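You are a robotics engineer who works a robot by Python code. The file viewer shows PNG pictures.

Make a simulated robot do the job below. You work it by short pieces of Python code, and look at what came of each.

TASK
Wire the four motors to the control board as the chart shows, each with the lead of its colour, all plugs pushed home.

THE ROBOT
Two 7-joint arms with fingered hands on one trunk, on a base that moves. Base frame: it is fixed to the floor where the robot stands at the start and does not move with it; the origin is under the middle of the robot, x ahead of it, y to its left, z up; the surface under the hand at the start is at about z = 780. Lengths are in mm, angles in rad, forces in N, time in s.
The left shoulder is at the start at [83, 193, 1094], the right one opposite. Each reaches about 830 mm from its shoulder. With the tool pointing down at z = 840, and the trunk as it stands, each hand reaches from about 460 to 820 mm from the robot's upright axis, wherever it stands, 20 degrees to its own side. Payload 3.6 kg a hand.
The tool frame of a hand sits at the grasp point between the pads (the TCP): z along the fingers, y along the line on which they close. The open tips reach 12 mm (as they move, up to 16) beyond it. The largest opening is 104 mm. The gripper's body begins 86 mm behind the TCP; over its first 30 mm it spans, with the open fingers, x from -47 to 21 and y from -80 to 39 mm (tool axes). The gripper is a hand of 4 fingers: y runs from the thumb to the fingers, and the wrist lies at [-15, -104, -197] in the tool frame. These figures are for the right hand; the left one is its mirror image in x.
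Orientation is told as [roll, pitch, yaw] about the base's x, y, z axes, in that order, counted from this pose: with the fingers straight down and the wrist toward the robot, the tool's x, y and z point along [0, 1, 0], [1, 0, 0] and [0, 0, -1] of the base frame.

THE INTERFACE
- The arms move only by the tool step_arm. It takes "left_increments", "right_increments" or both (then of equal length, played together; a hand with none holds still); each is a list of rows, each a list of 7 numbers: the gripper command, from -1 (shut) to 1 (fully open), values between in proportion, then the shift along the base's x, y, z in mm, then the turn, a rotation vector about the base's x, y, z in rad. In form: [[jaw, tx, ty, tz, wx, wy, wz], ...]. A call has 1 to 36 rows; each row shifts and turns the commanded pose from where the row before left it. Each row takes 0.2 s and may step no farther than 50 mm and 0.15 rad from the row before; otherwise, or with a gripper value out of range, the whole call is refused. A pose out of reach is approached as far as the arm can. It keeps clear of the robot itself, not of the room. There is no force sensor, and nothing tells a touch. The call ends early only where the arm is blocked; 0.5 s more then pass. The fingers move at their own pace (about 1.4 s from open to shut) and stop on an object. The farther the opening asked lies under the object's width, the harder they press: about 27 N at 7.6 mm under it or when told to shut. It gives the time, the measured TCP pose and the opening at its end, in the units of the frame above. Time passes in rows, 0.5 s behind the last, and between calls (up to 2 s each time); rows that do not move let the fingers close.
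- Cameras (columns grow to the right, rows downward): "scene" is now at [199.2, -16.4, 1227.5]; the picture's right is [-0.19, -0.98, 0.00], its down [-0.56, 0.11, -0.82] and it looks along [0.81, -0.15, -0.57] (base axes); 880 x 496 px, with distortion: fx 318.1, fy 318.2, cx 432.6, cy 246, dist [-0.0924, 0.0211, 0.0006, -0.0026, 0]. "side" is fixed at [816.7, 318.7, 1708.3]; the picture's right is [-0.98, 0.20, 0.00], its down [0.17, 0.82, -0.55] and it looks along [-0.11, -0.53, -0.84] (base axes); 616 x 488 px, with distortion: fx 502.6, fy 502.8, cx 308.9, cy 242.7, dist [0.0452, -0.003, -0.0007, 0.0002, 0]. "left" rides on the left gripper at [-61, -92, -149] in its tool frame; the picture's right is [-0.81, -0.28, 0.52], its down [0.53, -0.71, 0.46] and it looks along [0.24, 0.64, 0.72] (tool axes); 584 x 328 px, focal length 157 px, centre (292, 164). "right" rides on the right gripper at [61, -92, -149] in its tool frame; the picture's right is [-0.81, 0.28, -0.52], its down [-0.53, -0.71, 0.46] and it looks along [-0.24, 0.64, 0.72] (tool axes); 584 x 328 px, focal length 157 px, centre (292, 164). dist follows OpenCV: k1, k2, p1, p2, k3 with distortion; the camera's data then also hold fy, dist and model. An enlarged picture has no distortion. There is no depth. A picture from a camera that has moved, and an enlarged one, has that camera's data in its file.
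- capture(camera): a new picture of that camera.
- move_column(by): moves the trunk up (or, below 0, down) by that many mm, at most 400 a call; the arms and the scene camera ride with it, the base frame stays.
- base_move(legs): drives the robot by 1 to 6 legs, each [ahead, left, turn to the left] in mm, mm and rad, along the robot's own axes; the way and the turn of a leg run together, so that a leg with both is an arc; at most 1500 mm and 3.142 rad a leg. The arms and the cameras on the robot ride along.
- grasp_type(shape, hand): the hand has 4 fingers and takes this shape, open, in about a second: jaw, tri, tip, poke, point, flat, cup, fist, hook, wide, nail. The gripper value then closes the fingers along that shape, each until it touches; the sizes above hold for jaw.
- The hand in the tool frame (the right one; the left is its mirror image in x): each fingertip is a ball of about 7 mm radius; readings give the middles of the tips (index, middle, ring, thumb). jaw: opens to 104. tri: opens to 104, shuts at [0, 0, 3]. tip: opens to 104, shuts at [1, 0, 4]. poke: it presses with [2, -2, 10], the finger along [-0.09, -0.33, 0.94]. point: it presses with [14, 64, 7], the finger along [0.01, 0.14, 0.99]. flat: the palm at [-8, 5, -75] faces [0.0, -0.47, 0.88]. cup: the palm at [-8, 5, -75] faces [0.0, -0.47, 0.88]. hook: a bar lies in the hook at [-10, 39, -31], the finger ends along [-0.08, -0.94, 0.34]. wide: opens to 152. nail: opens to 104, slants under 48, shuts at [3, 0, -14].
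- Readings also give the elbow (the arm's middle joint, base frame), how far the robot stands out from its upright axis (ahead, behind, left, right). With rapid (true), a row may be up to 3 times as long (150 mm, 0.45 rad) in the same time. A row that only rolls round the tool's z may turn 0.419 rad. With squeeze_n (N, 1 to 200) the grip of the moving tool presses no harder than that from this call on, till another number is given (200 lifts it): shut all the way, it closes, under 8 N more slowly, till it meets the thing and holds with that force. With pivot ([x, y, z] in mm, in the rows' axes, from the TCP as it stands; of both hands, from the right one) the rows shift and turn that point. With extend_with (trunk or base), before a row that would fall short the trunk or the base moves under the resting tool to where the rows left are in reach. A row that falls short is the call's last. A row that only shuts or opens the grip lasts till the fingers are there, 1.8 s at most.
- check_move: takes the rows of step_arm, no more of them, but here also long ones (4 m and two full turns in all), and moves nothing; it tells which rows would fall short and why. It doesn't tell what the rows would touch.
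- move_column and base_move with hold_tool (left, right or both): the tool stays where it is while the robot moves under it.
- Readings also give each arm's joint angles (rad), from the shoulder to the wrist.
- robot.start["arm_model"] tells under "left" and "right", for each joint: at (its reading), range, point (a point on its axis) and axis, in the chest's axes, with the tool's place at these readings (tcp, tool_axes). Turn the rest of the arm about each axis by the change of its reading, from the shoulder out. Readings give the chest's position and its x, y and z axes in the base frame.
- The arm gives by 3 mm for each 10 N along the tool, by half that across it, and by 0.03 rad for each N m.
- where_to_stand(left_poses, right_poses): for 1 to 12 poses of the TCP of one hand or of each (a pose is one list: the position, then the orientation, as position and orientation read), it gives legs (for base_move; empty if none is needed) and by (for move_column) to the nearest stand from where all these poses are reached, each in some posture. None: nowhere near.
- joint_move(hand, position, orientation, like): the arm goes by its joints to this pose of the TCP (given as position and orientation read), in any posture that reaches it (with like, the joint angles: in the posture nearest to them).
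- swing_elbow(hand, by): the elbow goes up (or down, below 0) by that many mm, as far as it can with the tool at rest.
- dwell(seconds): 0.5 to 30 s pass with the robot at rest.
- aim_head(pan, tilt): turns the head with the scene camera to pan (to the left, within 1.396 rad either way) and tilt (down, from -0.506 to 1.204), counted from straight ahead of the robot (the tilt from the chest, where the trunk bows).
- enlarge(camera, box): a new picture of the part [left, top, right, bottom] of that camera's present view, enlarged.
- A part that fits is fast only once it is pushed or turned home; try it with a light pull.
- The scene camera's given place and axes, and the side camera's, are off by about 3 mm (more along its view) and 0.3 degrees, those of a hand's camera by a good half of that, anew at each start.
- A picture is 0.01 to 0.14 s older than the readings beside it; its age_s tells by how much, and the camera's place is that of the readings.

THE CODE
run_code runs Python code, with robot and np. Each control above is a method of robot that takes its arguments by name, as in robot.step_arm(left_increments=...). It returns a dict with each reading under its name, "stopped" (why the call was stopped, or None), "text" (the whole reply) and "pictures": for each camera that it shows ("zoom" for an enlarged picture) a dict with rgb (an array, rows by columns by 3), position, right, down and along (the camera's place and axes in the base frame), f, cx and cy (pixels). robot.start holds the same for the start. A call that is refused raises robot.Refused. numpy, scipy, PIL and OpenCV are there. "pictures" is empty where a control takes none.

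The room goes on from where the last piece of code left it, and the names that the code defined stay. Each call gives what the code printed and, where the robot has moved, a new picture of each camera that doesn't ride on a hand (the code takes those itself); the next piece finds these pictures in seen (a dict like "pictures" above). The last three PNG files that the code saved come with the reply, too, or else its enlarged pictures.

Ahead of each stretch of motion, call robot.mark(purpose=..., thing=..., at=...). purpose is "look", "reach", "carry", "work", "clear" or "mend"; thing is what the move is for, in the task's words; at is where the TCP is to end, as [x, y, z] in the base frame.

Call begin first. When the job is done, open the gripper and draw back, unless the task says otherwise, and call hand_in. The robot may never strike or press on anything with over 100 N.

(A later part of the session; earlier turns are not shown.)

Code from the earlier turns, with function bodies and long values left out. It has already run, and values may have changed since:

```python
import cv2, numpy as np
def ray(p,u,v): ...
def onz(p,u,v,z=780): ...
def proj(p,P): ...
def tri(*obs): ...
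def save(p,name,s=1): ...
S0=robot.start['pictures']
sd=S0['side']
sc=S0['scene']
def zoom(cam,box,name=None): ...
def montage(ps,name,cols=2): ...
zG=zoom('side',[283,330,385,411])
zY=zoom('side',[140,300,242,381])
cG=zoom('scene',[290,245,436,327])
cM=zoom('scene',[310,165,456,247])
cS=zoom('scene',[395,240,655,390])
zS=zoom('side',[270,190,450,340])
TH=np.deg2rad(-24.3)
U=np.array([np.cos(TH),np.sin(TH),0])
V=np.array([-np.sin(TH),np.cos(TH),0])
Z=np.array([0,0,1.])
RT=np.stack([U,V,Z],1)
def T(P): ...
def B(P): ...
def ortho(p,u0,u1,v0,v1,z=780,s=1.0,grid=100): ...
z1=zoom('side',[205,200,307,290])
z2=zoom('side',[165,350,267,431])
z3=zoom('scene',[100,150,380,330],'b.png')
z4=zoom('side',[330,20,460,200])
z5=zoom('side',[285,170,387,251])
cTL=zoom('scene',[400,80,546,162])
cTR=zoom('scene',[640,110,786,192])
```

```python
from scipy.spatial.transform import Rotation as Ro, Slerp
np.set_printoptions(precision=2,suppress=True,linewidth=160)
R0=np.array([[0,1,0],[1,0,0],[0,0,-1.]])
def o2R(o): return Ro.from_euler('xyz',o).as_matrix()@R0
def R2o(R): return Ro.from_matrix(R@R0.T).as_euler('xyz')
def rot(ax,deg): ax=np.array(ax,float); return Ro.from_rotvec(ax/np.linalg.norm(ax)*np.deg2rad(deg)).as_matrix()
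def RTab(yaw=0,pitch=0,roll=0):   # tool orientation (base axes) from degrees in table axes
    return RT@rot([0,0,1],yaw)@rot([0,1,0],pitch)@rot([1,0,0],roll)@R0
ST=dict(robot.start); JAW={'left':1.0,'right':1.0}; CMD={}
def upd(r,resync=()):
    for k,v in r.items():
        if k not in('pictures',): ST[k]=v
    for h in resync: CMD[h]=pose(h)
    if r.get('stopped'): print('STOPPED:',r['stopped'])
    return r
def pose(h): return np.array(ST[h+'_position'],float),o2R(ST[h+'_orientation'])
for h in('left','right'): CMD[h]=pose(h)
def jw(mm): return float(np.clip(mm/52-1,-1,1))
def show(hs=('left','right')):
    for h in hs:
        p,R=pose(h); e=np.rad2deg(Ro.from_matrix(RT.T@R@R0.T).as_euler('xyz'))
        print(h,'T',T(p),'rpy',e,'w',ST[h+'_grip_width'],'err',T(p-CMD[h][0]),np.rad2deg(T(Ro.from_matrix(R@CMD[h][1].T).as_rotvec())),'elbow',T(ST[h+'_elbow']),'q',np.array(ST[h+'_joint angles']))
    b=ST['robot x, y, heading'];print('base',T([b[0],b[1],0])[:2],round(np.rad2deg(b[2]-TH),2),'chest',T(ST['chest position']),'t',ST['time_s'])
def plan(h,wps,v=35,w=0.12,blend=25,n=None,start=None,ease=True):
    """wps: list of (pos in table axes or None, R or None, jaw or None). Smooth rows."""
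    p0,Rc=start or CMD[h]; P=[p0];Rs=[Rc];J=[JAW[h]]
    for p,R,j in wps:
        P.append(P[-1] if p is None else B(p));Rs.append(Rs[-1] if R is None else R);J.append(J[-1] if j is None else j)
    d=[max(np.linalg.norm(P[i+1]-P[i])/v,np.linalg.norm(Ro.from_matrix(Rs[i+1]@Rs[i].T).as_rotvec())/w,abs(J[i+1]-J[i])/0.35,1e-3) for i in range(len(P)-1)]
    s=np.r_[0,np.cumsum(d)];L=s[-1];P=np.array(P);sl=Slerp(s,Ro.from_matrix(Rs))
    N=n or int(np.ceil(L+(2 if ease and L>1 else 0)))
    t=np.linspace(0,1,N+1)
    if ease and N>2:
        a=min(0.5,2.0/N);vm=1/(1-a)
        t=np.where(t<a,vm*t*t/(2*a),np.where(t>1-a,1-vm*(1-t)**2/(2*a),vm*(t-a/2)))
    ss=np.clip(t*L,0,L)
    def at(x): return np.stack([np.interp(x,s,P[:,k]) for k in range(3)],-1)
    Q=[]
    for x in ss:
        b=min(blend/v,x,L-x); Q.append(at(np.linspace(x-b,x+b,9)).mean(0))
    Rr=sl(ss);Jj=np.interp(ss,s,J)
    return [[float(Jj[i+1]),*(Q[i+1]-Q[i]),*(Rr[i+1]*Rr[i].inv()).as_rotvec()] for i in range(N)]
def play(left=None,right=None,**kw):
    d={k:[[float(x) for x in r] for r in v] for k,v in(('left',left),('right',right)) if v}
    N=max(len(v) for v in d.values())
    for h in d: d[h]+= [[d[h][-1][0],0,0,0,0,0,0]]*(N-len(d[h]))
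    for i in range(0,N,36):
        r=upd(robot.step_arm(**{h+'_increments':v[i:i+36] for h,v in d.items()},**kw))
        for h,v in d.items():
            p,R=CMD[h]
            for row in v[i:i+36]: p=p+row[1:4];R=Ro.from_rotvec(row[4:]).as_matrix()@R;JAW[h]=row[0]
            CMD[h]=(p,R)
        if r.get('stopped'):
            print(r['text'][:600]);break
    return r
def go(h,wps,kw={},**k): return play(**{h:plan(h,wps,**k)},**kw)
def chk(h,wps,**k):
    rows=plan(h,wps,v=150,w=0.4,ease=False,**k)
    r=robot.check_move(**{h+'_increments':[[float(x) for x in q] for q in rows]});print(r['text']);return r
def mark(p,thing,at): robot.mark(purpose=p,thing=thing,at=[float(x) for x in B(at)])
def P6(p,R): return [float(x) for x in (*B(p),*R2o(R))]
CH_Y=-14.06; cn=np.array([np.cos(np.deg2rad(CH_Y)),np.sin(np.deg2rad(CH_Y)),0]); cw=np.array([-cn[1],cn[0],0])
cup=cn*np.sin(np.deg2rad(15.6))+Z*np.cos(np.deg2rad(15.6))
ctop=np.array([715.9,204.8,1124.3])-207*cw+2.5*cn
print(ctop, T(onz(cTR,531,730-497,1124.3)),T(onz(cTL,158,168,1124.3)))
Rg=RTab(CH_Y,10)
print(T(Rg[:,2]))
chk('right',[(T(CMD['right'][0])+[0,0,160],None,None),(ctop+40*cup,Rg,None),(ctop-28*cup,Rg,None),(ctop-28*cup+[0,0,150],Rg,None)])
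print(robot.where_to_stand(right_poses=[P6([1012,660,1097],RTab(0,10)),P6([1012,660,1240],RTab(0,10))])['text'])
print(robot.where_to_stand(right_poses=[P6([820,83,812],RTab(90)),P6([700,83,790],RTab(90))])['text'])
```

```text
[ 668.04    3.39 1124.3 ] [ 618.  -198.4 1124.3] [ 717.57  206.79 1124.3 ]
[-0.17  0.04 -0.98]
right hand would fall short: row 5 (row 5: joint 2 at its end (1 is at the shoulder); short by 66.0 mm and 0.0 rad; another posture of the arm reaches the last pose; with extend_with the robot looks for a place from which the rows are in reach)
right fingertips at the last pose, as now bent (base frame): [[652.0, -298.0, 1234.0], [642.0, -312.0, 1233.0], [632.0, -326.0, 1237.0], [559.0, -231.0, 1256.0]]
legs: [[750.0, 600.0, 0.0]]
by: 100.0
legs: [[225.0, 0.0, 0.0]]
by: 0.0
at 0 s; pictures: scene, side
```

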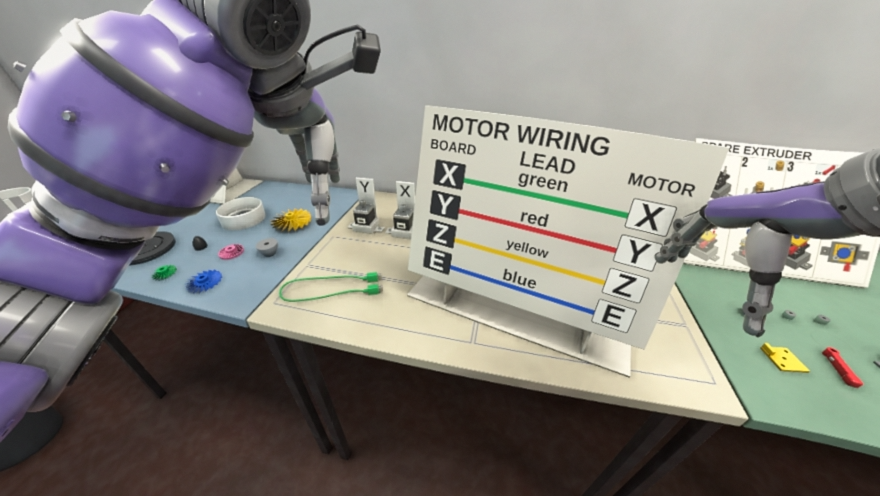

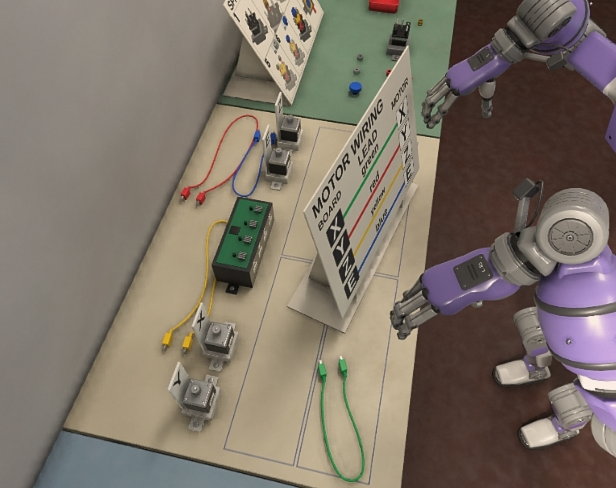

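```python
AM=robot.start['arm_model']
def fk(h,q):
    m=AM[h];R=np.eye(3);t=np.zeros(3);pts=[];axs=[]
    for i in range(7):
        a=np.array(m['axis'][i]);a=a/np.linalg.norm(a);p=np.array(m['point'][i])
        pts.append(R@p+t);axs.append(R@a)
        Ri=Ro.from_rotvec(a*(q[i]-m['at'][i])).as_matrix()
        t=R@(p-Ri@p)+t;R=R@Ri
    return R@np.array(m['tcp'])+t,R@np.array(m['tool_axes']).T,np.array(pts),np.array(axs)
def chest(): return np.array(ST['chest position']),np.array(ST['chest axes']).T
c,C=chest()
for h in('left','right'):
    p,R,pts,_=fk(h,ST[h+'_joint angles']);print(c+C@p,ST[h+'_position'],R2o(C@R),c+C@pts[3],ST[h+'_elbow'])
mark('reach','chart',ctop-28*cup)
r=upd(robot.move_column(by=160),('left','right'));print(r['text']);show()
```

```text
[ 579.18   50.07 1060.4 ] [580.0, 49.8, 1059.4] [0. 0. 0.] [ 386.71  259.22 1062.23] [387.0, 259.2, 1060.3]
[ 381.09 -357.61 1010.46] [381.4, -356.0, 1009.3] [ 0. -0. -0.] [  82.7  -501.31 1035.38] [81.5, -501.3, 1036.2]
time_s: 2.5
left_position: [579.6, 50.4, 1218.1]
left_orientation: [0.0, 0.001, 0.0]
left_grip_width: 103.8
left_shape: jaw
left_fingertips: [[-6.2, 57.6, 3.1], [11.1, 58.6, 4.1], [26.7, 59.8, 0.7], [-0.9, -59.0, 1.8]]
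left_joint angles: [1.66, 0.176, -0.66, 1.503, 0.574, -1.955, 0.691]
left_elbow: [350.4, 228.5, 1212.9]
right_position: [381.1, -357.0, 1169.2]
right_orientation: [0.0, 0.0, 0.001]
right_grip_width: 103.7
right_shape: jaw
right_fingertips: [[6.0, 57.7, 3.2], [-11.1, 59.3, 3.6], [-27.9, 59.6, 0.4], [0.2, -59.8, 2.0]]
right_joint angles: [0.382, 1.351, 0.478, 2.244, 1.36, -1.6, 0.559]
right_elbow: [72.9, -501.2, 1207.8]
trunk travel left (down, up): [-485.0, 51.0]
robot x, y, heading: [1.2, -1.5, 0.0]
stands out: [656.0, 260.0, 301.0, 572.0]
chest position: [23.3, 0.6, 1267.8]
chest axes: [[0.9511, 0.0, -0.3089], [0.0, 1.0, 0.0], [0.3089, 0.0, 0.9511]]
head pan, tilt: [-0.187, 0.609]
left T [ 507.51  284.45 1218.1 ] rpy [ 0.    0.06 24.3 ] w 103.8 err [0. 0. 0.] [0. 0. 0.] elbow [ 225.32  352.45 1212.9 ] q [ 1.66  0.18 -0.66  1.5   0.57 -1.96  0.69]
right T [ 494.25 -168.54 1169.2 ] rpy [ 0.    0.   24.36] w 103.7 err [0. 0. 0.] [0. 0. 0.] elbow [ 272.69 -426.8  1207.8 ] q [ 0.38  1.35  0.48  2.24  1.36 -1.6   0.56]
base [ 1.71 -0.87] 24.3 chest [  20.99   10.14 1267.8 ] t 2.5
at 2 s; pictures: scene, side
```

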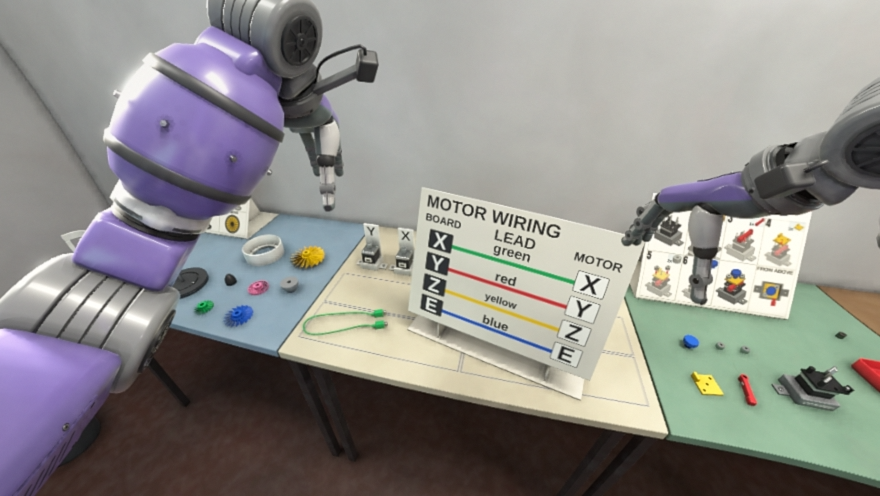

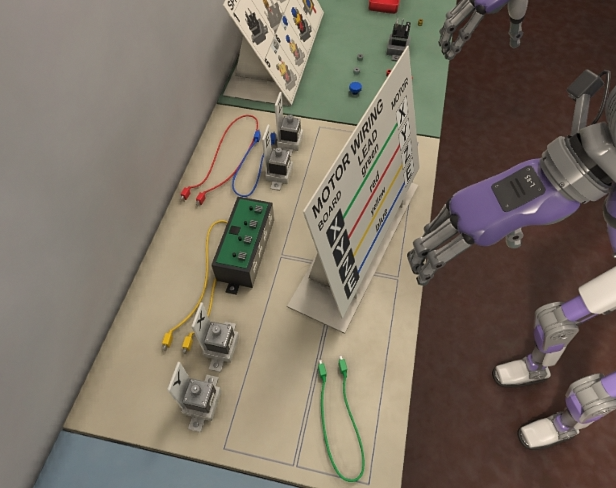

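```python
from scipy.optimize import least_squares
def chest_at(u,v,hd,z):
    x=np.interp(z,[1105.5,1267.8],[64.5,22.1]);pt=np.interp(z,[1105.5,1267.8],[33,18])
    Rb=RT@rot([0,0,1],hd);return B([u,v,0])+Rb@np.array([x,0,z]),Rb@rot([0,1,0],pt)
def ik(h,p,R,ch=None,q0=None,wm=1.0):
    c,C=ch or chest();pc=C.T@(B(p)-c);Rc=C.T@R;rg=np.array(AM[h]['range']);mid=rg.mean(1);half=(rg[:,1]-rg[:,0])/2
    q0=np.clip(np.array(ST[h+'_joint angles'] if q0 is None else q0,float),rg[:,0]+1e-3,rg[:,1]-1e-3)
    def f(q):
        a,b,_,_=fk(h,q);return np.r_[a-pc,200*Ro.from_matrix(b@Rc.T).as_rotvec(),wm*((q-mid)/half)**3]
    s=least_squares(f,q0,bounds=(rg[:,0],rg[:,1]),max_nfev=80);a,b,pts,_=fk(h,s.x)
    return dict(q=s.x,err=round(float(np.linalg.norm(s.fun[:6])),1),marg=round(float((half-abs(s.x-mid)).min()),2),elbow=T(c+C@pts[3]),wrist=T(c+C@pts[5]))
for pt in(0,5,10):
    Rg=RTab(CH_Y,pt)
    for dz in(0,60,150): print(pt,dz,ik('right',ctop-28*cup+[0,0,dz],Rg))
for st in[(330,700,20),(330,760,10),(300,650,30),(360,780,0)]:
    for dz in(0,100):print(st,dz,ik('right',[1010,665,1097+dz],RTab(0,5),chest_at(*st,1267.8)))
Rg=RTab(CH_Y,5)
chk('right',[(ctop+42*cup,Rg,None),(ctop-28*cup,Rg,None),(ctop-28*cup+[0,0,100],Rg,None)]);
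```

```text
0 0 {'q': array([ 1.88,  0.78, -1.46,  1.54,  0.92, -1.57,  1.39]), 'err': 0.0, 'marg': 0.44, 'elbow': array([ 420.45, -237.96, 1263.64]), 'wrist': array([ 555.79,   16.09, 1294.58])}
0 60 {'q': array([ 1.95,  0.75, -1.37,  1.49,  0.96, -1.68,  1.3 ]), 'err': 0.0, 'marg': 0.33, 'elbow': array([ 421.66, -230.23, 1282.81]), 'wrist': array([ 555.79,   16.08, 1354.58])}
0 150 {'q': array([-0.62,  2.5 ,  1.13,  1.35,  1.44, -1.46,  1.29]), 'err': 0.0, 'marg': 0.06, 'elbow': array([ 387.9 , -217.02, 1408.56]), 'wrist': array([ 555.78,   16.07, 1444.58])}
5 0 {'q': array([ 1.74,  0.73, -1.2 ,  1.45,  0.88, -1.67,  1.25]), 'err': 0.0, 'marg': 0.33, 'elbow': array([ 422.23, -225.84, 1234.74]), 'wrist': array([ 572.85,   11.8 , 1302.93])}
5 60 {'q': array([ 1.99,  0.73, -1.41,  1.4 ,  1.07, -1.66,  1.26]), 'err': 0.0, 'marg': 0.34, 'elbow': array([ 421.96, -225.14, 1292.94]), 'wrist': array([ 572.85,   11.8 , 1362.94])}
5 150 {'q': array([-0.65,  2.53,  1.14,  1.24,  1.53, -1.48,  1.21]), 'err': 0.0, 'marg': 0.04, 'elbow': array([ 390.68, -208.4 , 1406.65]), 'wrist': array([ 572.84,   11.8 , 1452.94])}
10 0 {'q': array([ 1.88,  0.73, -1.4 ,  1.36,  1.08, -1.59,  1.25]), 'err': 0.0, 'marg': 0.42, 'elbow': array([ 423.62, -224.82, 1264.58]), 'wrist': array([ 590.56,    7.35, 1309.72])}
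10 60 {'q': array([ 2.14,  0.71, -1.63,  1.3 ,  1.28, -1.57,  1.24]), 'err': 0.0, 'marg': 0.44, 'elbow': array([ 418.29, -220.61, 1323.23]), 'wrist': array([ 590.56,    7.37, 1369.73])}
10 150 {'q': array([-0.67,  2.56,  1.16,  1.13,  1.6 , -1.52,  1.12]), 'err': 0.0, 'marg': 0.01, 'elbow': array([ 393.98, -197.68, 1403.73]), 'wrist': array([ 590.55,    7.35, 1459.72])}
(330, 700, 20) 0 {'q': array([ 1.72,  0.72, -1.16,  1.36,  0.94, -1.49,  0.89]), 'err': 0.0, 'marg': 0.52, 'elbow': array([ 733.24,  443.27, 1231.83]), 'wrist': array([ 923.16,  650.  , 1302.61])}
(330, 700, 20) 100 {'q': array([-0.73,  2.48,  1.12,  1.24,  1.56, -1.24,  0.91]), 'err': 0.0, 'marg': 0.09, 'elbow': array([ 712.55,  452.47, 1381.58]), 'wrist': array([ 923.15,  650.01, 1402.61])}
(330, 760, 10) 0 {'q': array([ 1.72,  0.57, -1.12,  1.22,  0.93, -1.44,  0.72]), 'err': 0.0, 'marg': 0.57, 'elbow': array([ 700.18,  480.76, 1228.76]), 'wrist': array([ 923.16,  649.99, 1302.61])}
(330, 760, 10) 100 {'q': array([ 1.96,  0.53, -1.19,  1.09,  1.07, -1.54,  0.66]), 'err': 0.0, 'marg': 0.47, 'elbow': array([ 704.42,  494.62, 1293.87]), 'wrist': array([ 923.16,  649.99, 1402.61])}
(300, 650, 30) 0 {'q': array([ 1.76,  0.83, -1.21,  1.29,  0.96, -1.46,  0.93]), 'err': 0.0, 'marg': 0.54, 'elbow': array([ 737.32,  436.35, 1242.36]), 'wrist': array([ 923.16,  650.  , 1302.61])}
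(300, 650, 30) 100 {'q': array([-0.7 ,  2.41,  1.04,  1.18,  1.56, -1.25,  0.93]), 'err': 0.0, 'marg': 0.16, 'elbow': array([ 716.37,  448.55, 1380.9 ]), 'wrist': array([ 923.15,  650.01, 1402.61])}
(360, 780, 0) 0 {'q': array([ 1.86,  0.45, -1.39,  1.21,  1.11, -1.31,  0.77]), 'err': 0.0, 'marg': 0.69, 'elbow': array([ 694.54,  477.43, 1260.6 ]), 'wrist': array([ 923.16,  650.  , 1302.61])}
(360, 780, 0) 100 {'q': array([ 2.08,  0.4 , -1.44,  1.08,  1.28, -1.41,  0.69]), 'err': 0.0, 'marg': 0.6, 'elbow': array([ 693.19,  492.63, 1324.12]), 'wrist': array([ 923.16,  650.  , 1402.61])}
every row is in reach
right fingertips at the last pose, as now bent (base frame): [[653.0, -298.0, 1190.0], [643.0, -311.0, 1189.0], [633.0, -325.0, 1193.0], [558.0, -230.0, 1201.0]]
at 2 s; pictures: scene, side
```

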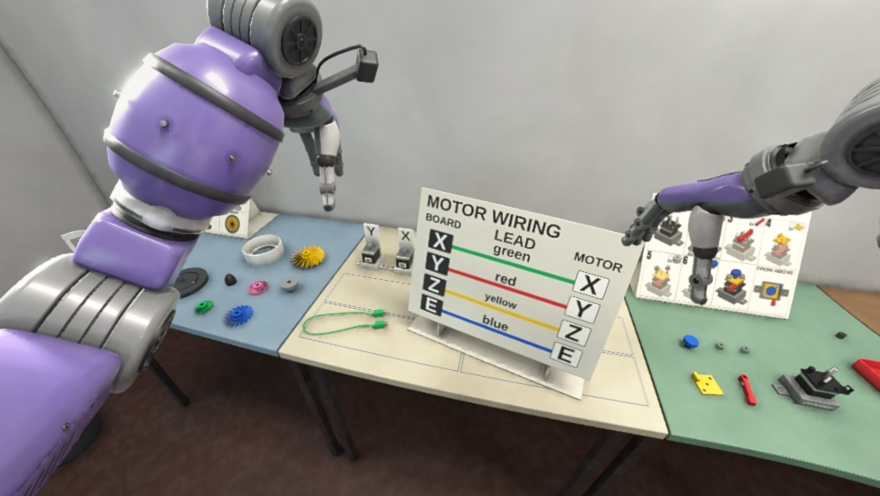

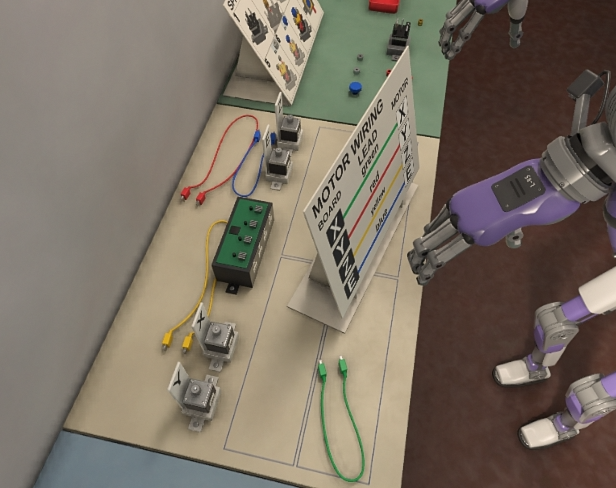

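```python
Rg=RTab(CH_Y,12); cgrip=ctop-30*cup
mark('reach','chart',cgrip)
rr=plan('right',[(ctop+45*cup,Rg,jw(56)),(cgrip,Rg,jw(50))],v=35)
ll=plan('left',[(T([420,300,1218]),o2R([0,0,0]),None)],v=35)
r=play(left=ll,right=rr);show()
def cap(c): return robot.capture(camera=c)['pictures'][c]
save(cap('right'),'a.png',2)
```

```text
left T [ 258.34  447.24 1221.2 ] rpy [-0.11 -0.06 24.3 ] w 103.8 err [-0.99  0.98  3.2 ] [-0.08 -0.1  -0.  ] elbow [ -69.21  501.99 1259.3 ] q [ 1.69  1.31 -0.74  2.15  1.41 -1.67  0.74]
right T [ 660.55    6.5  1096.1 ] rpy [ -0.06  12.09 -14.2 ] w 45.9 err [0.34 1.15 0.69] [-0.03  0.1  -0.13] elbow [ 408.33 -205.47 1366.  ] q [-0.77  2.52  0.9   1.32  1.62 -1.19  1.31]
base [ 1.71 -0.87] 24.3 chest [  21.19   10.66 1264.4 ] t 5.3
at 5 s; pictures: scene, side, a.png
```

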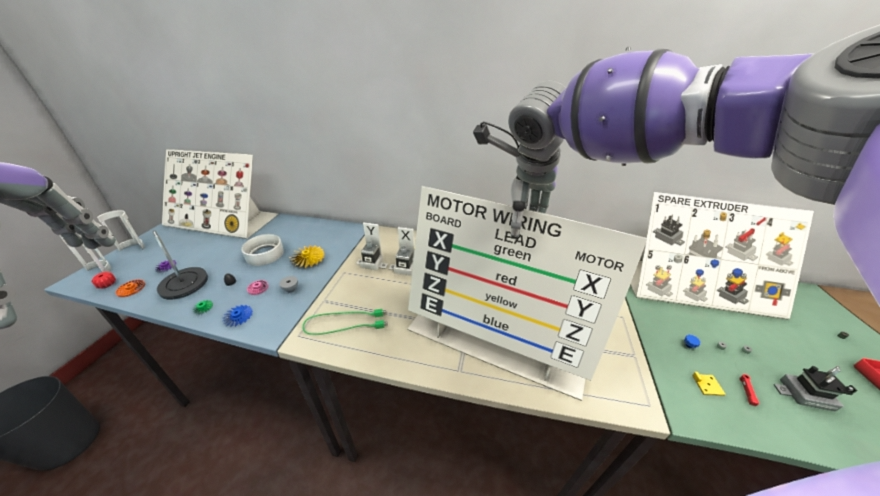

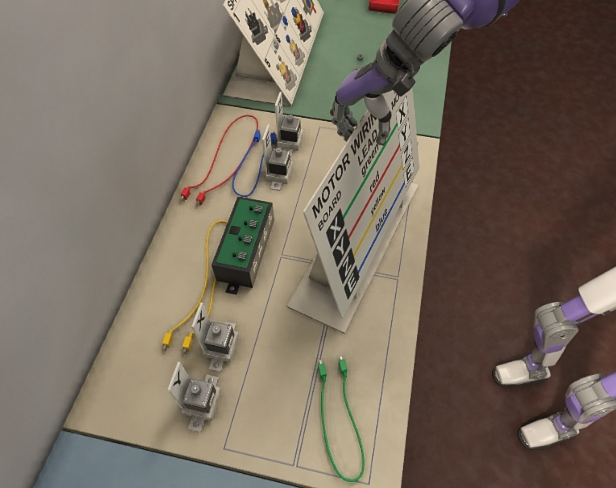

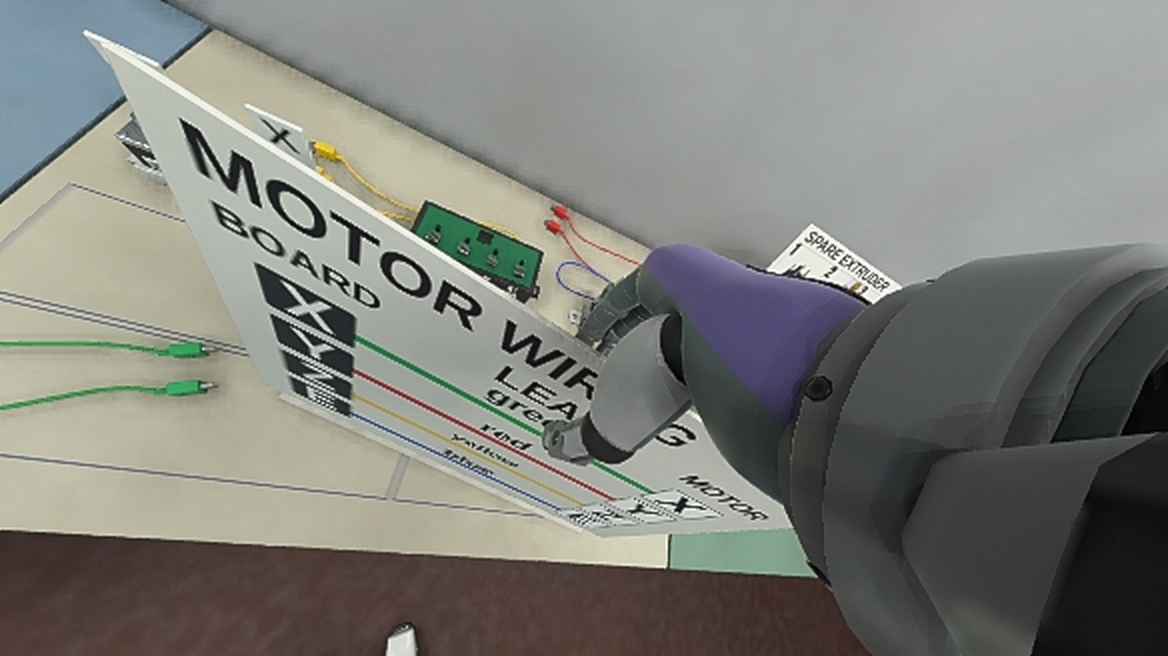

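```python
sc1=seen['scene']
print('bin',T(onz(sc1,98,430,0)),T(onz(sc1,55,468,0)),'legs',T(onz(sc1,335,455,0)),T(onz(sc1,357,459,0)),T(onz(sc1,185,404,0)))
chk('right',[(cgrip+[0,0,80],None,None)])
before=zoom('scene',[395,290,541,372])
mark('reach','chart',cgrip)
play(right=[[-1,0,0,0,0,0,0]]);show(['right']);print(ST['right_fingertips'])
mark('carry','chart',[1008,665,1096])
play(right=[[-1,0,0,3,0,0,0]]*3);show(['right']);print(ST['right_fingertips'])
after=zoom('scene',[395,290,541,372]);montage([before,after],'a.png',1)
```

```text
bin [ 360.83 1611.25    0.  ] [ 212.71 1618.78    0.  ] legs [556.57 548.84   0.  ] [565.37 456.37   0.  ] [ 564.3  1330.17    0.  ]
every row is in reach
right fingertips at the last pose, as now bent (base frame): [[630.0, -279.0, 1166.0], [620.0, -293.0, 1165.0], [613.0, -307.0, 1169.0], [581.0, -247.0, 1179.0]]
right T [ 661.62    6.55 1097.7 ] rpy [ -0.06  12.09 -14.2 ] w 0.1 err [1.41 1.19 2.29] [-0.03  0.1  -0.13] elbow [ 408.33 -205.47 1366.  ] q [-0.77  2.52  0.9   1.32  1.62 -1.19  1.31]
base [ 1.71 -0.87] 24.3 chest [  21.24   10.8  1264.3 ] t 7.5
[[6.5, 3.8, 5.1], [-11.2, 4.8, 2.6], [-28.5, 4.2, 2.0], [0.0, -8.1, 4.0]]
right T [ 659.9     5.99 1105.3 ] rpy [ -0.    12.09 -14.2 ] w 0.1 err [-0.31  0.64  0.89] [ 0.02  0.09 -0.14] elbow [ 406.14 -205.47 1369.7 ] q [-0.75  2.52  0.91  1.32  1.63 -1.21  1.3 ]
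base [ 1.71 -0.87] 24.3 chest [  21.37   10.75 1264.3 ] t 8.5
[[6.8, 4.8, 4.8], [-11.6, 4.1, 3.5], [-25.8, 2.1, 0.9], [0.3, -7.4, 3.1]]
at 8 s; pictures: scene, side, a.png
```

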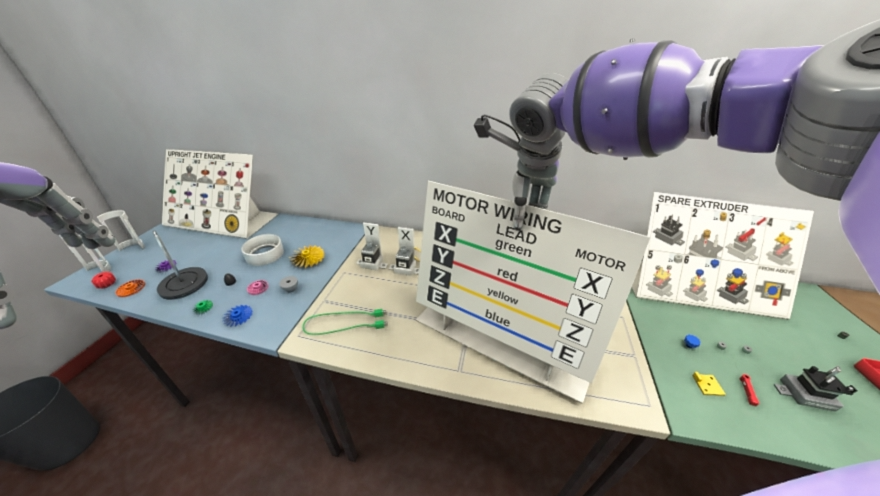

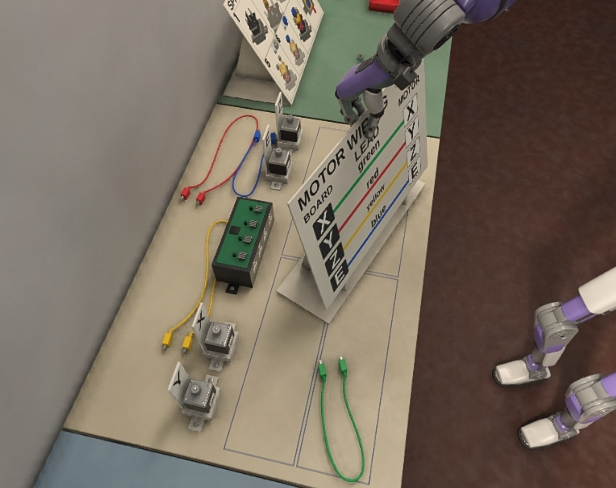

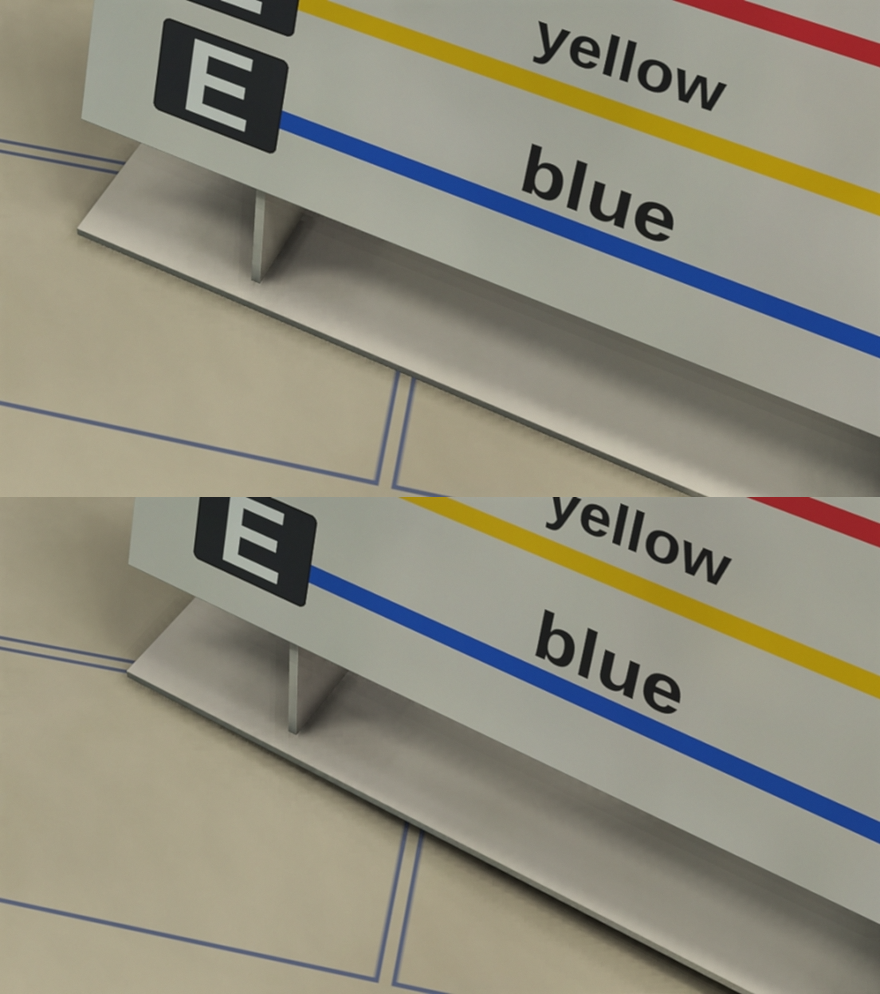

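```python
go('right',[(T(CMD['right'][0])+[-10,0,80],RTab(CH_Y+8,12),None)],v=20);show(['right']);print(ST['right_fingertips'])
za=zoom('scene',[390,130,690,400]);zb=zoom('side',[250,20,470,330]);
save(za,'a.png');save(zb,'b.png');print(za['rgb'].shape,zb['rgb'].shape)
```

```text
right T [ 648.83    5.71 1184.9 ] rpy [-0.11 12.09 -6.3 ] w 0.1 err [-1.38  0.36  0.49] [-0.1   0.1  -0.21] elbow [ 392.88 -218.15 1395.9 ] q [-0.66  2.5   1.    1.3   1.68 -1.32  1.1 ]
base [ 1.71 -0.87] 24.3 chest [  20.77   10.37 1266.8 ] t 10.4
[[5.7, 4.5, 4.9], [-12.1, 3.6, 2.3], [-27.0, 0.4, -0.5], [0.3, -7.4, 3.1]]
(497, 880, 3) (488, 616, 3)
at 10 s; pictures: scene, side, a.png, b.png
```

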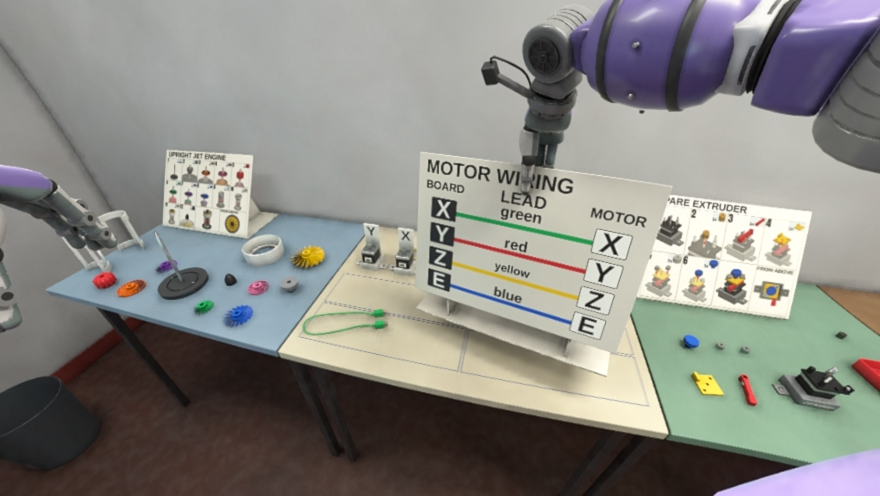

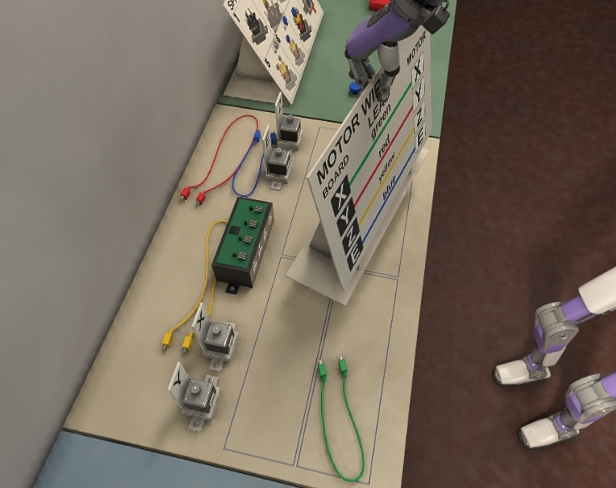

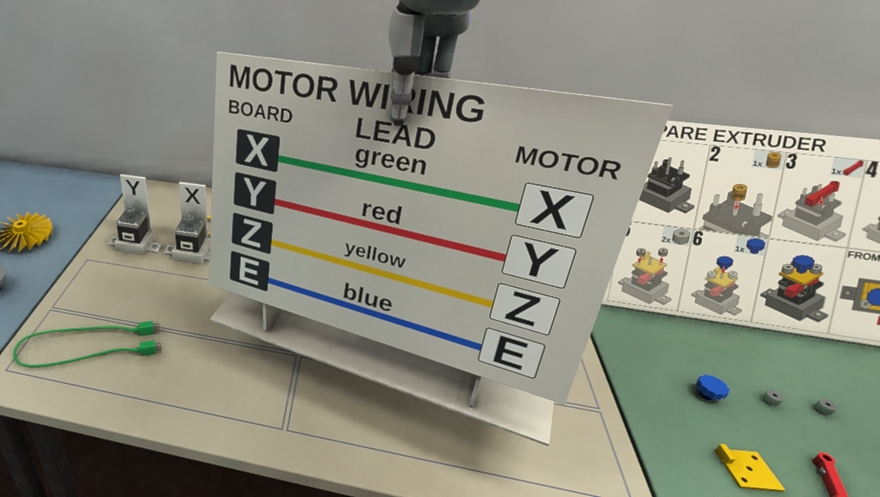

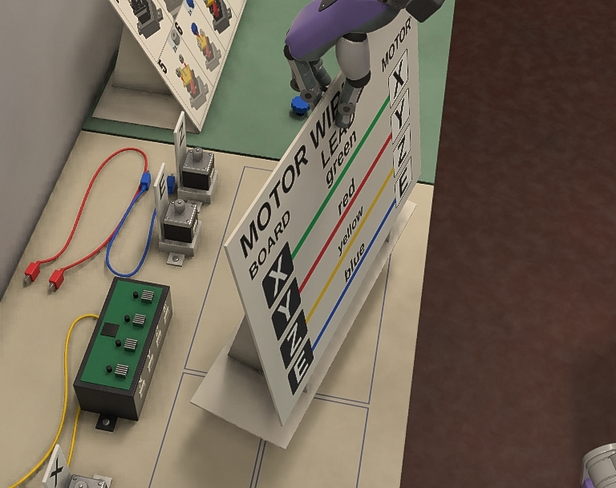

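```python
# chart model: origin base front middle on the table, x back, y left
CM=dict(TL=[88,207,344.3],TR=[88,-207,344.3],BL=[8.7,207,60.2],BR=[8.7,-207,60.2],FL=[0,207,3],FR=[0,-207,3],KL=[127,207,3],KR=[127,-207,3])
def fitpose(obs,x0):
    def f(x):
        R=Ro.from_rotvec(x[3:]).as_matrix();return np.concatenate([proj(p,B(x[:3]+R@np.array(m,float)))[0]-[u,v] for p,m,u,v in obs])
    s=least_squares(f,x0);return s.x[:3],Ro.from_rotvec(s.x[3:]).as_matrix(),s.fun
obs=[(za,CM['TL'],218,52),(za,CM['TR'],672,105),(za,CM['BL'],210,285),(za,CM['BR'],565,404),(za,CM['FL'],211,318),(za,CM['FR'],549,441),(zb,CM['TL'],229,244),(zb,CM['BL'],283,425),(zb,CM['FL'],285,446),(zb,CM['KL'],191,399),(zb,CM['FR'],416,204)]
o,R,res=fitpose(obs,[570,10,870,0,0,-.2]);print(o,Ro.from_matrix(R).as_euler('xyz',degrees=True),res)
for k in('FL','FR','KL','KR','TL','TR'):print(k,o+R@np.array(CM[k]))
p,Rh=pose('right');print('TCP in chart',R.T@(T(p)-o))
```

```text
[583.8    3.78 866.16] [ -3.33  -3.63 -15.24] [-0.61 -0.17  0.73  0.72 -0.7  -1.36 -0.06 -1.   -0.28 -0.03  0.2   1.26 -0.78  1.4   0.17 -1.47  0.41 -0.09  0.65 -0.31 -0.96  0.08]
FL [638.72 203.17 857.16]
FR [ 528.6  -195.19  881.15]
KL [761.01 169.85 865.19]
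KR [ 650.89 -228.51  889.19]
TL [ 707.87  204.88 1202.77]
TR [ 597.75 -193.49 1226.76]
TCP in chart [ 82.28   0.69 314.73]
at 10 s; pictures: none, as the robot has not moved
```

```python
zc=zoom('scene',[40,130,360,345],'a.png')
Rch=R.copy();och=o.copy()
Rh_new=RT@Rch.T@RT.T@CMD['right'][1]
print(np.rad2deg(Ro.from_matrix(RT.T@Rh_new@R0.T).as_euler('xyz')))
chk('right',[(T(CMD['right'][0])+[10,0,50],Rh_new,None)]);
print(ik('right',T(CMD['right'][0])+[10,0,50],Rh_new),ik('right',T(CMD['right'][0])+[30,0,-90],Rh_new))
print(T(tri((sc1,155,232),(S0['left'],0,0))[0]) if 0 else '', T(onz(sc1,183,283,790)),T(onz(sc1,207,281,780)),T(onz(sc1,247,237,780)),T(onz(sc1,279,213,780)))
```

```text
[ 4.   15.01 10.22]
every row is in reach
right fingertips at the last pose, as now bent (base frame): [[609.0, -261.0, 1229.0], [604.0, -278.0, 1231.0], [598.0, -292.0, 1233.0], [597.0, -263.0, 1234.0]]
{'q': array([-0.71,  2.5 ,  1.18,  1.05,  1.8 , -1.39,  0.64]), 'err': 0.0, 'marg': 0.07, 'elbow': array([ 397.52, -211.91, 1389.97]), 'wrist': array([ 615.97,  -31.82, 1450.51])} {'q': array([-0.88,  2.47,  1.03,  1.15,  1.77, -1.08,  0.7 ]), 'err': 0.0, 'marg': 0.1, 'elbow': array([ 414.57, -215.88, 1340.86]), 'wrist': array([ 635.97,  -31.81, 1310.51])}
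 [621.13 924.96 790.  ] [656.16 871.72 780.  ] [894.41 919.45 780.  ] [1078.67  913.74  780.  ]
at 10 s; pictures: scene, side, a.png
```

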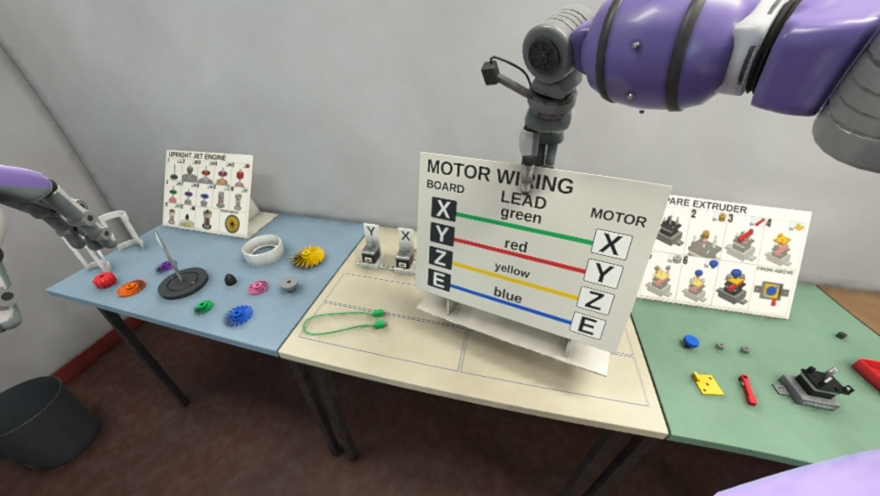

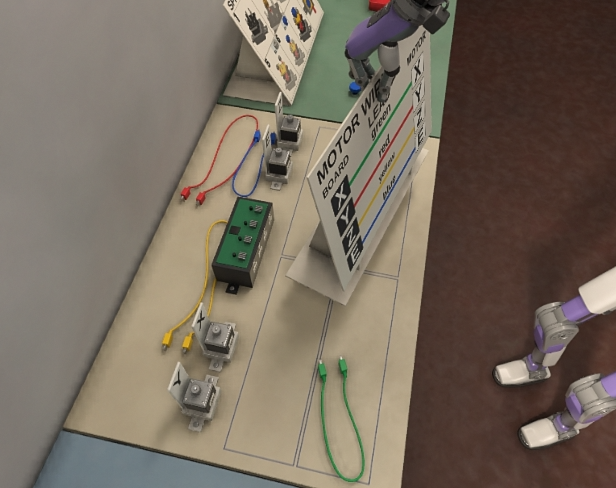

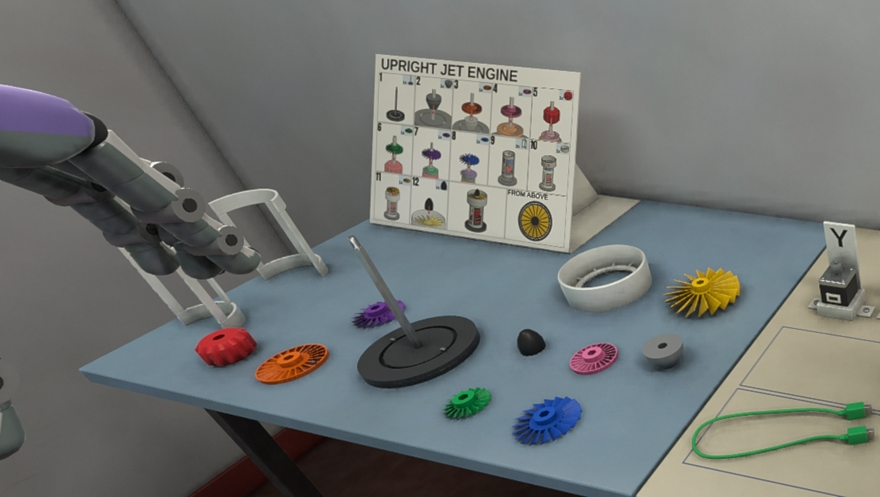

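```python
def base_to(*stands,**kw):
    b=np.array(ST['robot x, y, heading'],float);legs=[]
    for u,v,hd in stands:
        t=B([u,v,0])[:2];h=TH+np.deg2rad(hd) if hd is not None else b[2];d=t-b[:2];dh=h-b[2]
        c,s=np.cos(b[2]),np.sin(b[2]);dl=np.array([c*d[0]+s*d[1],-s*d[0]+c*d[1]])
        if abs(dh)>1e-3:   # arc: constant twist
            A=np.array([[np.sin(dh),-(1-np.cos(dh))],[1-np.cos(dh),np.sin(dh)]])/dh;dl=np.linalg.solve(A,dl)
        legs.append([float(dl[0]),float(dl[1]),float(dh)]);b=np.r_[t,h]
    return upd(robot.base_move(legs=legs,**kw),('left','right'))
mark('carry','chart',[1014,655,1096])
go('right',[(T(CMD['right'][0])+[10,0,52],Rh_new,None)],v=20,w=0.06)
r=base_to((130,645,None),(335,645,None));show();print(ST['right_fingertips'])
```

```text
STOPPED: stopped in leg 2: the robot was blocked (the scanner: something stands in the base's way); the commanded pose is now the measured one
left T [ 559.   1079.25 1220.1 ] rpy [ 0.06 -0.11 23.61] w 103.8 err [0. 0. 0.] [0. 0. 0.] elbow [ 229.78 1141.82 1262.3 ] q [ 1.68  1.31 -0.75  2.15  1.4  -1.66  0.74]
right T [ 955.28  634.86 1236.8 ] rpy [ 3.9  15.01  9.57] w 0.1 err [0. 0. 0.] [0. 0. 0.] elbow [ 687.64  421.08 1396.2 ] q [-0.68  2.52  1.12  1.04  1.84 -1.38  0.63]
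base [296.9  634.49] 23.78 chest [ 316.27  644.33 1265.9 ] t 23.3
[[6.6, 4.4, 4.3], [-11.5, 4.2, 4.3], [-28.3, 0.4, 0.4], [-0.3, -8.3, 2.2]]
at 23 s; pictures: scene, side
```

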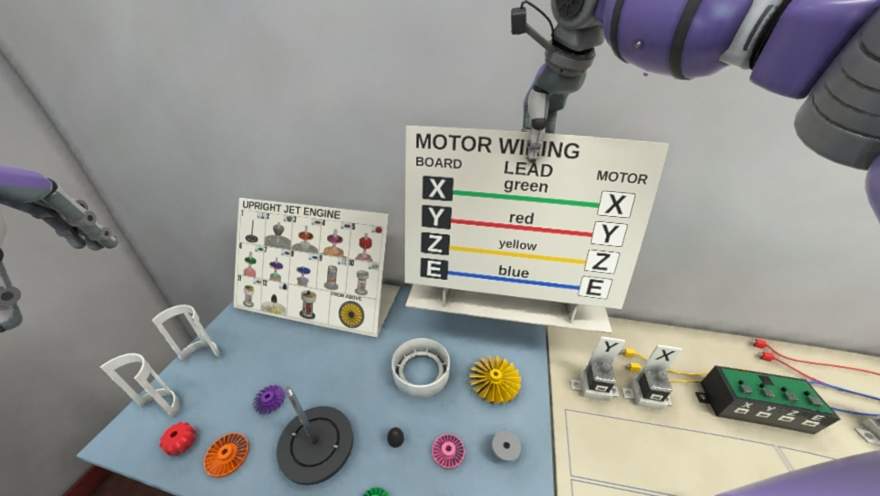

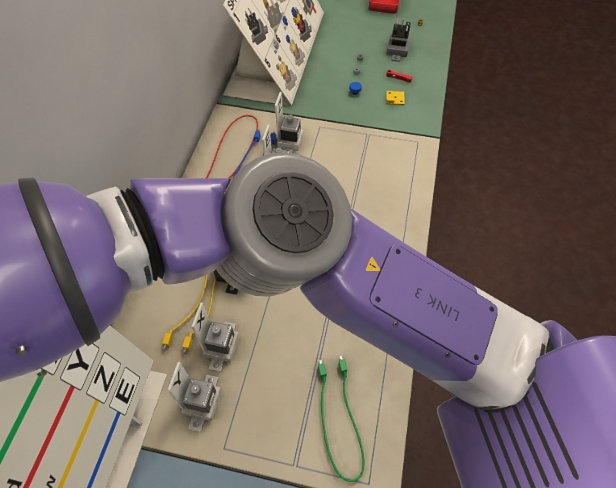

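```python
za=zoom('scene',[370,110,700,410],'a.png');sc2=seen['scene'];sd2=seen['side']
montage([ortho(sc2,700,1150,200,1000,s=1.5)],'b.png',1)
obs=[(sc2,CM['TL'],406,125),(sc2,CM['TR'],669,143),(sc2,CM['BL'],405,281),(sc2,CM['BR'],623,308),(sc2,CM['FL'],405,306),(sc2,CM['FR'],612,331),(sd2,CM['BR'],153,360),(sd2,CM['FR'],165,374)]
o,R,res=fitpose(obs,[880,630,920,0,0,0]);print(o,Ro.from_matrix(R).as_euler('xyz',degrees=True),res)
p,Rh=pose('right');print('TCP in chart',R.T@(T(p)-o))
for k in('FL','FR','KL','KR','TL','TR'):print(k,o+R@np.array(CM[k]))
chk('right',[([1008,636,1236],None,None),([1008,636,1094],None,None)]);
```

```text
[883.94 628.14 920.17] [-0.22 -2.36  2.4 ] [ 0.57 -0.26  0.49 -0.7   0.24  1.61 -0.42 -0.15  0.97 -0.51  1.27  0.1  -1.    1.56  0.34  0.8 ]
TCP in chart [ 84.57   2.55 313.42]
FL [875.19 834.96 922.39]
FR [892.43 421.33 923.95]
KL [1001.98  840.27  927.63]
KR [1019.21  426.63  929.19]
TL [ 948.92  839.33 1267.03]
TR [ 966.16  425.69 1268.58]
right hand would fall short: row 1 (row 1: joint 2 at its end (1 is at the shoulder); short by 23.0 mm and 0.0 rad; another posture of the arm reaches the last pose; with extend_with the robot looks for a place from which the rows are in reach)
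right fingertips at the last pose, as now bent (base frame): [[1184.0, 170.0, 1088.0], [1180.0, 153.0, 1088.0], [1173.0, 137.0, 1092.0], [1172.0, 167.0, 1093.0]]
at 23 s; pictures: scene, side, a.png, b.png
```

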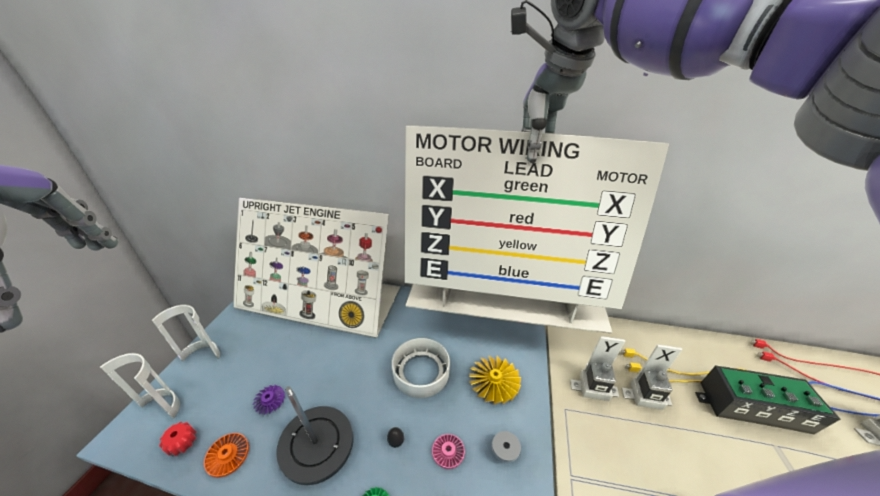

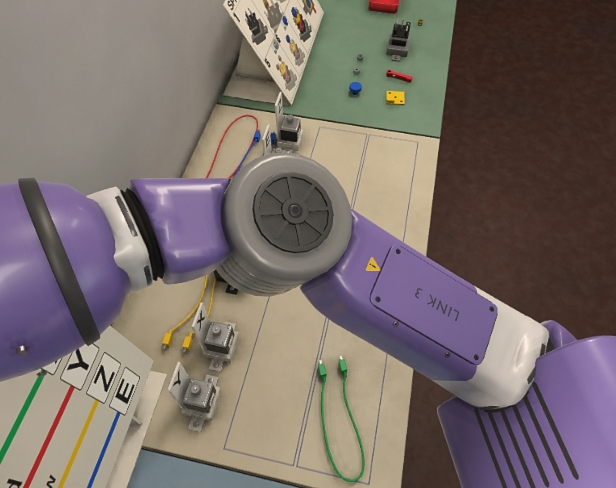

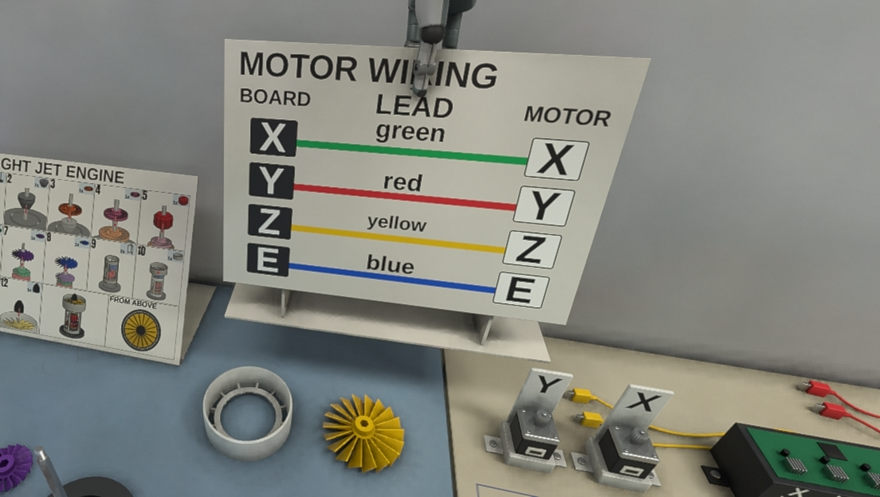

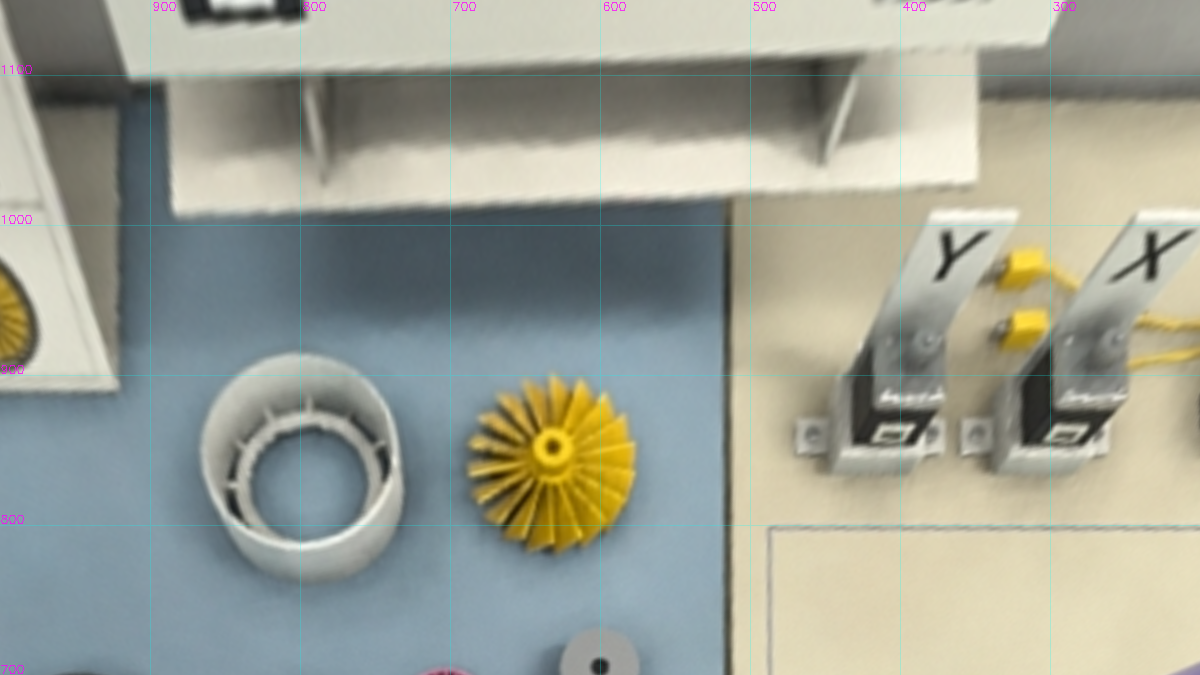

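```python
Rs=RT@rot([0,0,1],-2.4)@RT.T@CMD['right'][1]
for wp in ([([974,640,1230],Rs,None),([993,640,1175],None,None),([993,640,1096],None,None)],):
    chk('right',wp)
    for p,_,_ in wp: print(ik('right',p,Rs))
```

```text
every row is in reach
right fingertips at the last pose, as now bent (base frame): [[1173.0, 180.0, 1090.0], [1167.0, 163.0, 1090.0], [1160.0, 148.0, 1094.0], [1160.0, 177.0, 1095.0]]
{'q': array([-0.78,  2.57,  1.26,  0.91,  1.74, -1.42,  0.62]), 'err': 0.0, 'marg': 0.0, 'elbow': array([ 699.09,  441.58, 1377.98]), 'wrist': array([ 927.71,  605.59, 1446.15])}
{'q': array([-0.88,  2.57,  1.23,  0.89,  1.74, -1.32,  0.61]), 'err': 0.0, 'marg': 0.0, 'elbow': array([ 708.54,  445.48, 1352.99]), 'wrist': array([ 946.7 ,  605.58, 1391.15])}
{'q': array([-0.94,  2.53,  1.08,  1.01,  1.77, -1.12,  0.68]), 'err': 0.0, 'marg': 0.04, 'elbow': array([ 713.26,  435.5 , 1331.62]), 'wrist': array([ 946.71,  605.59, 1312.16])}
at 23 s; pictures: scene, side
```

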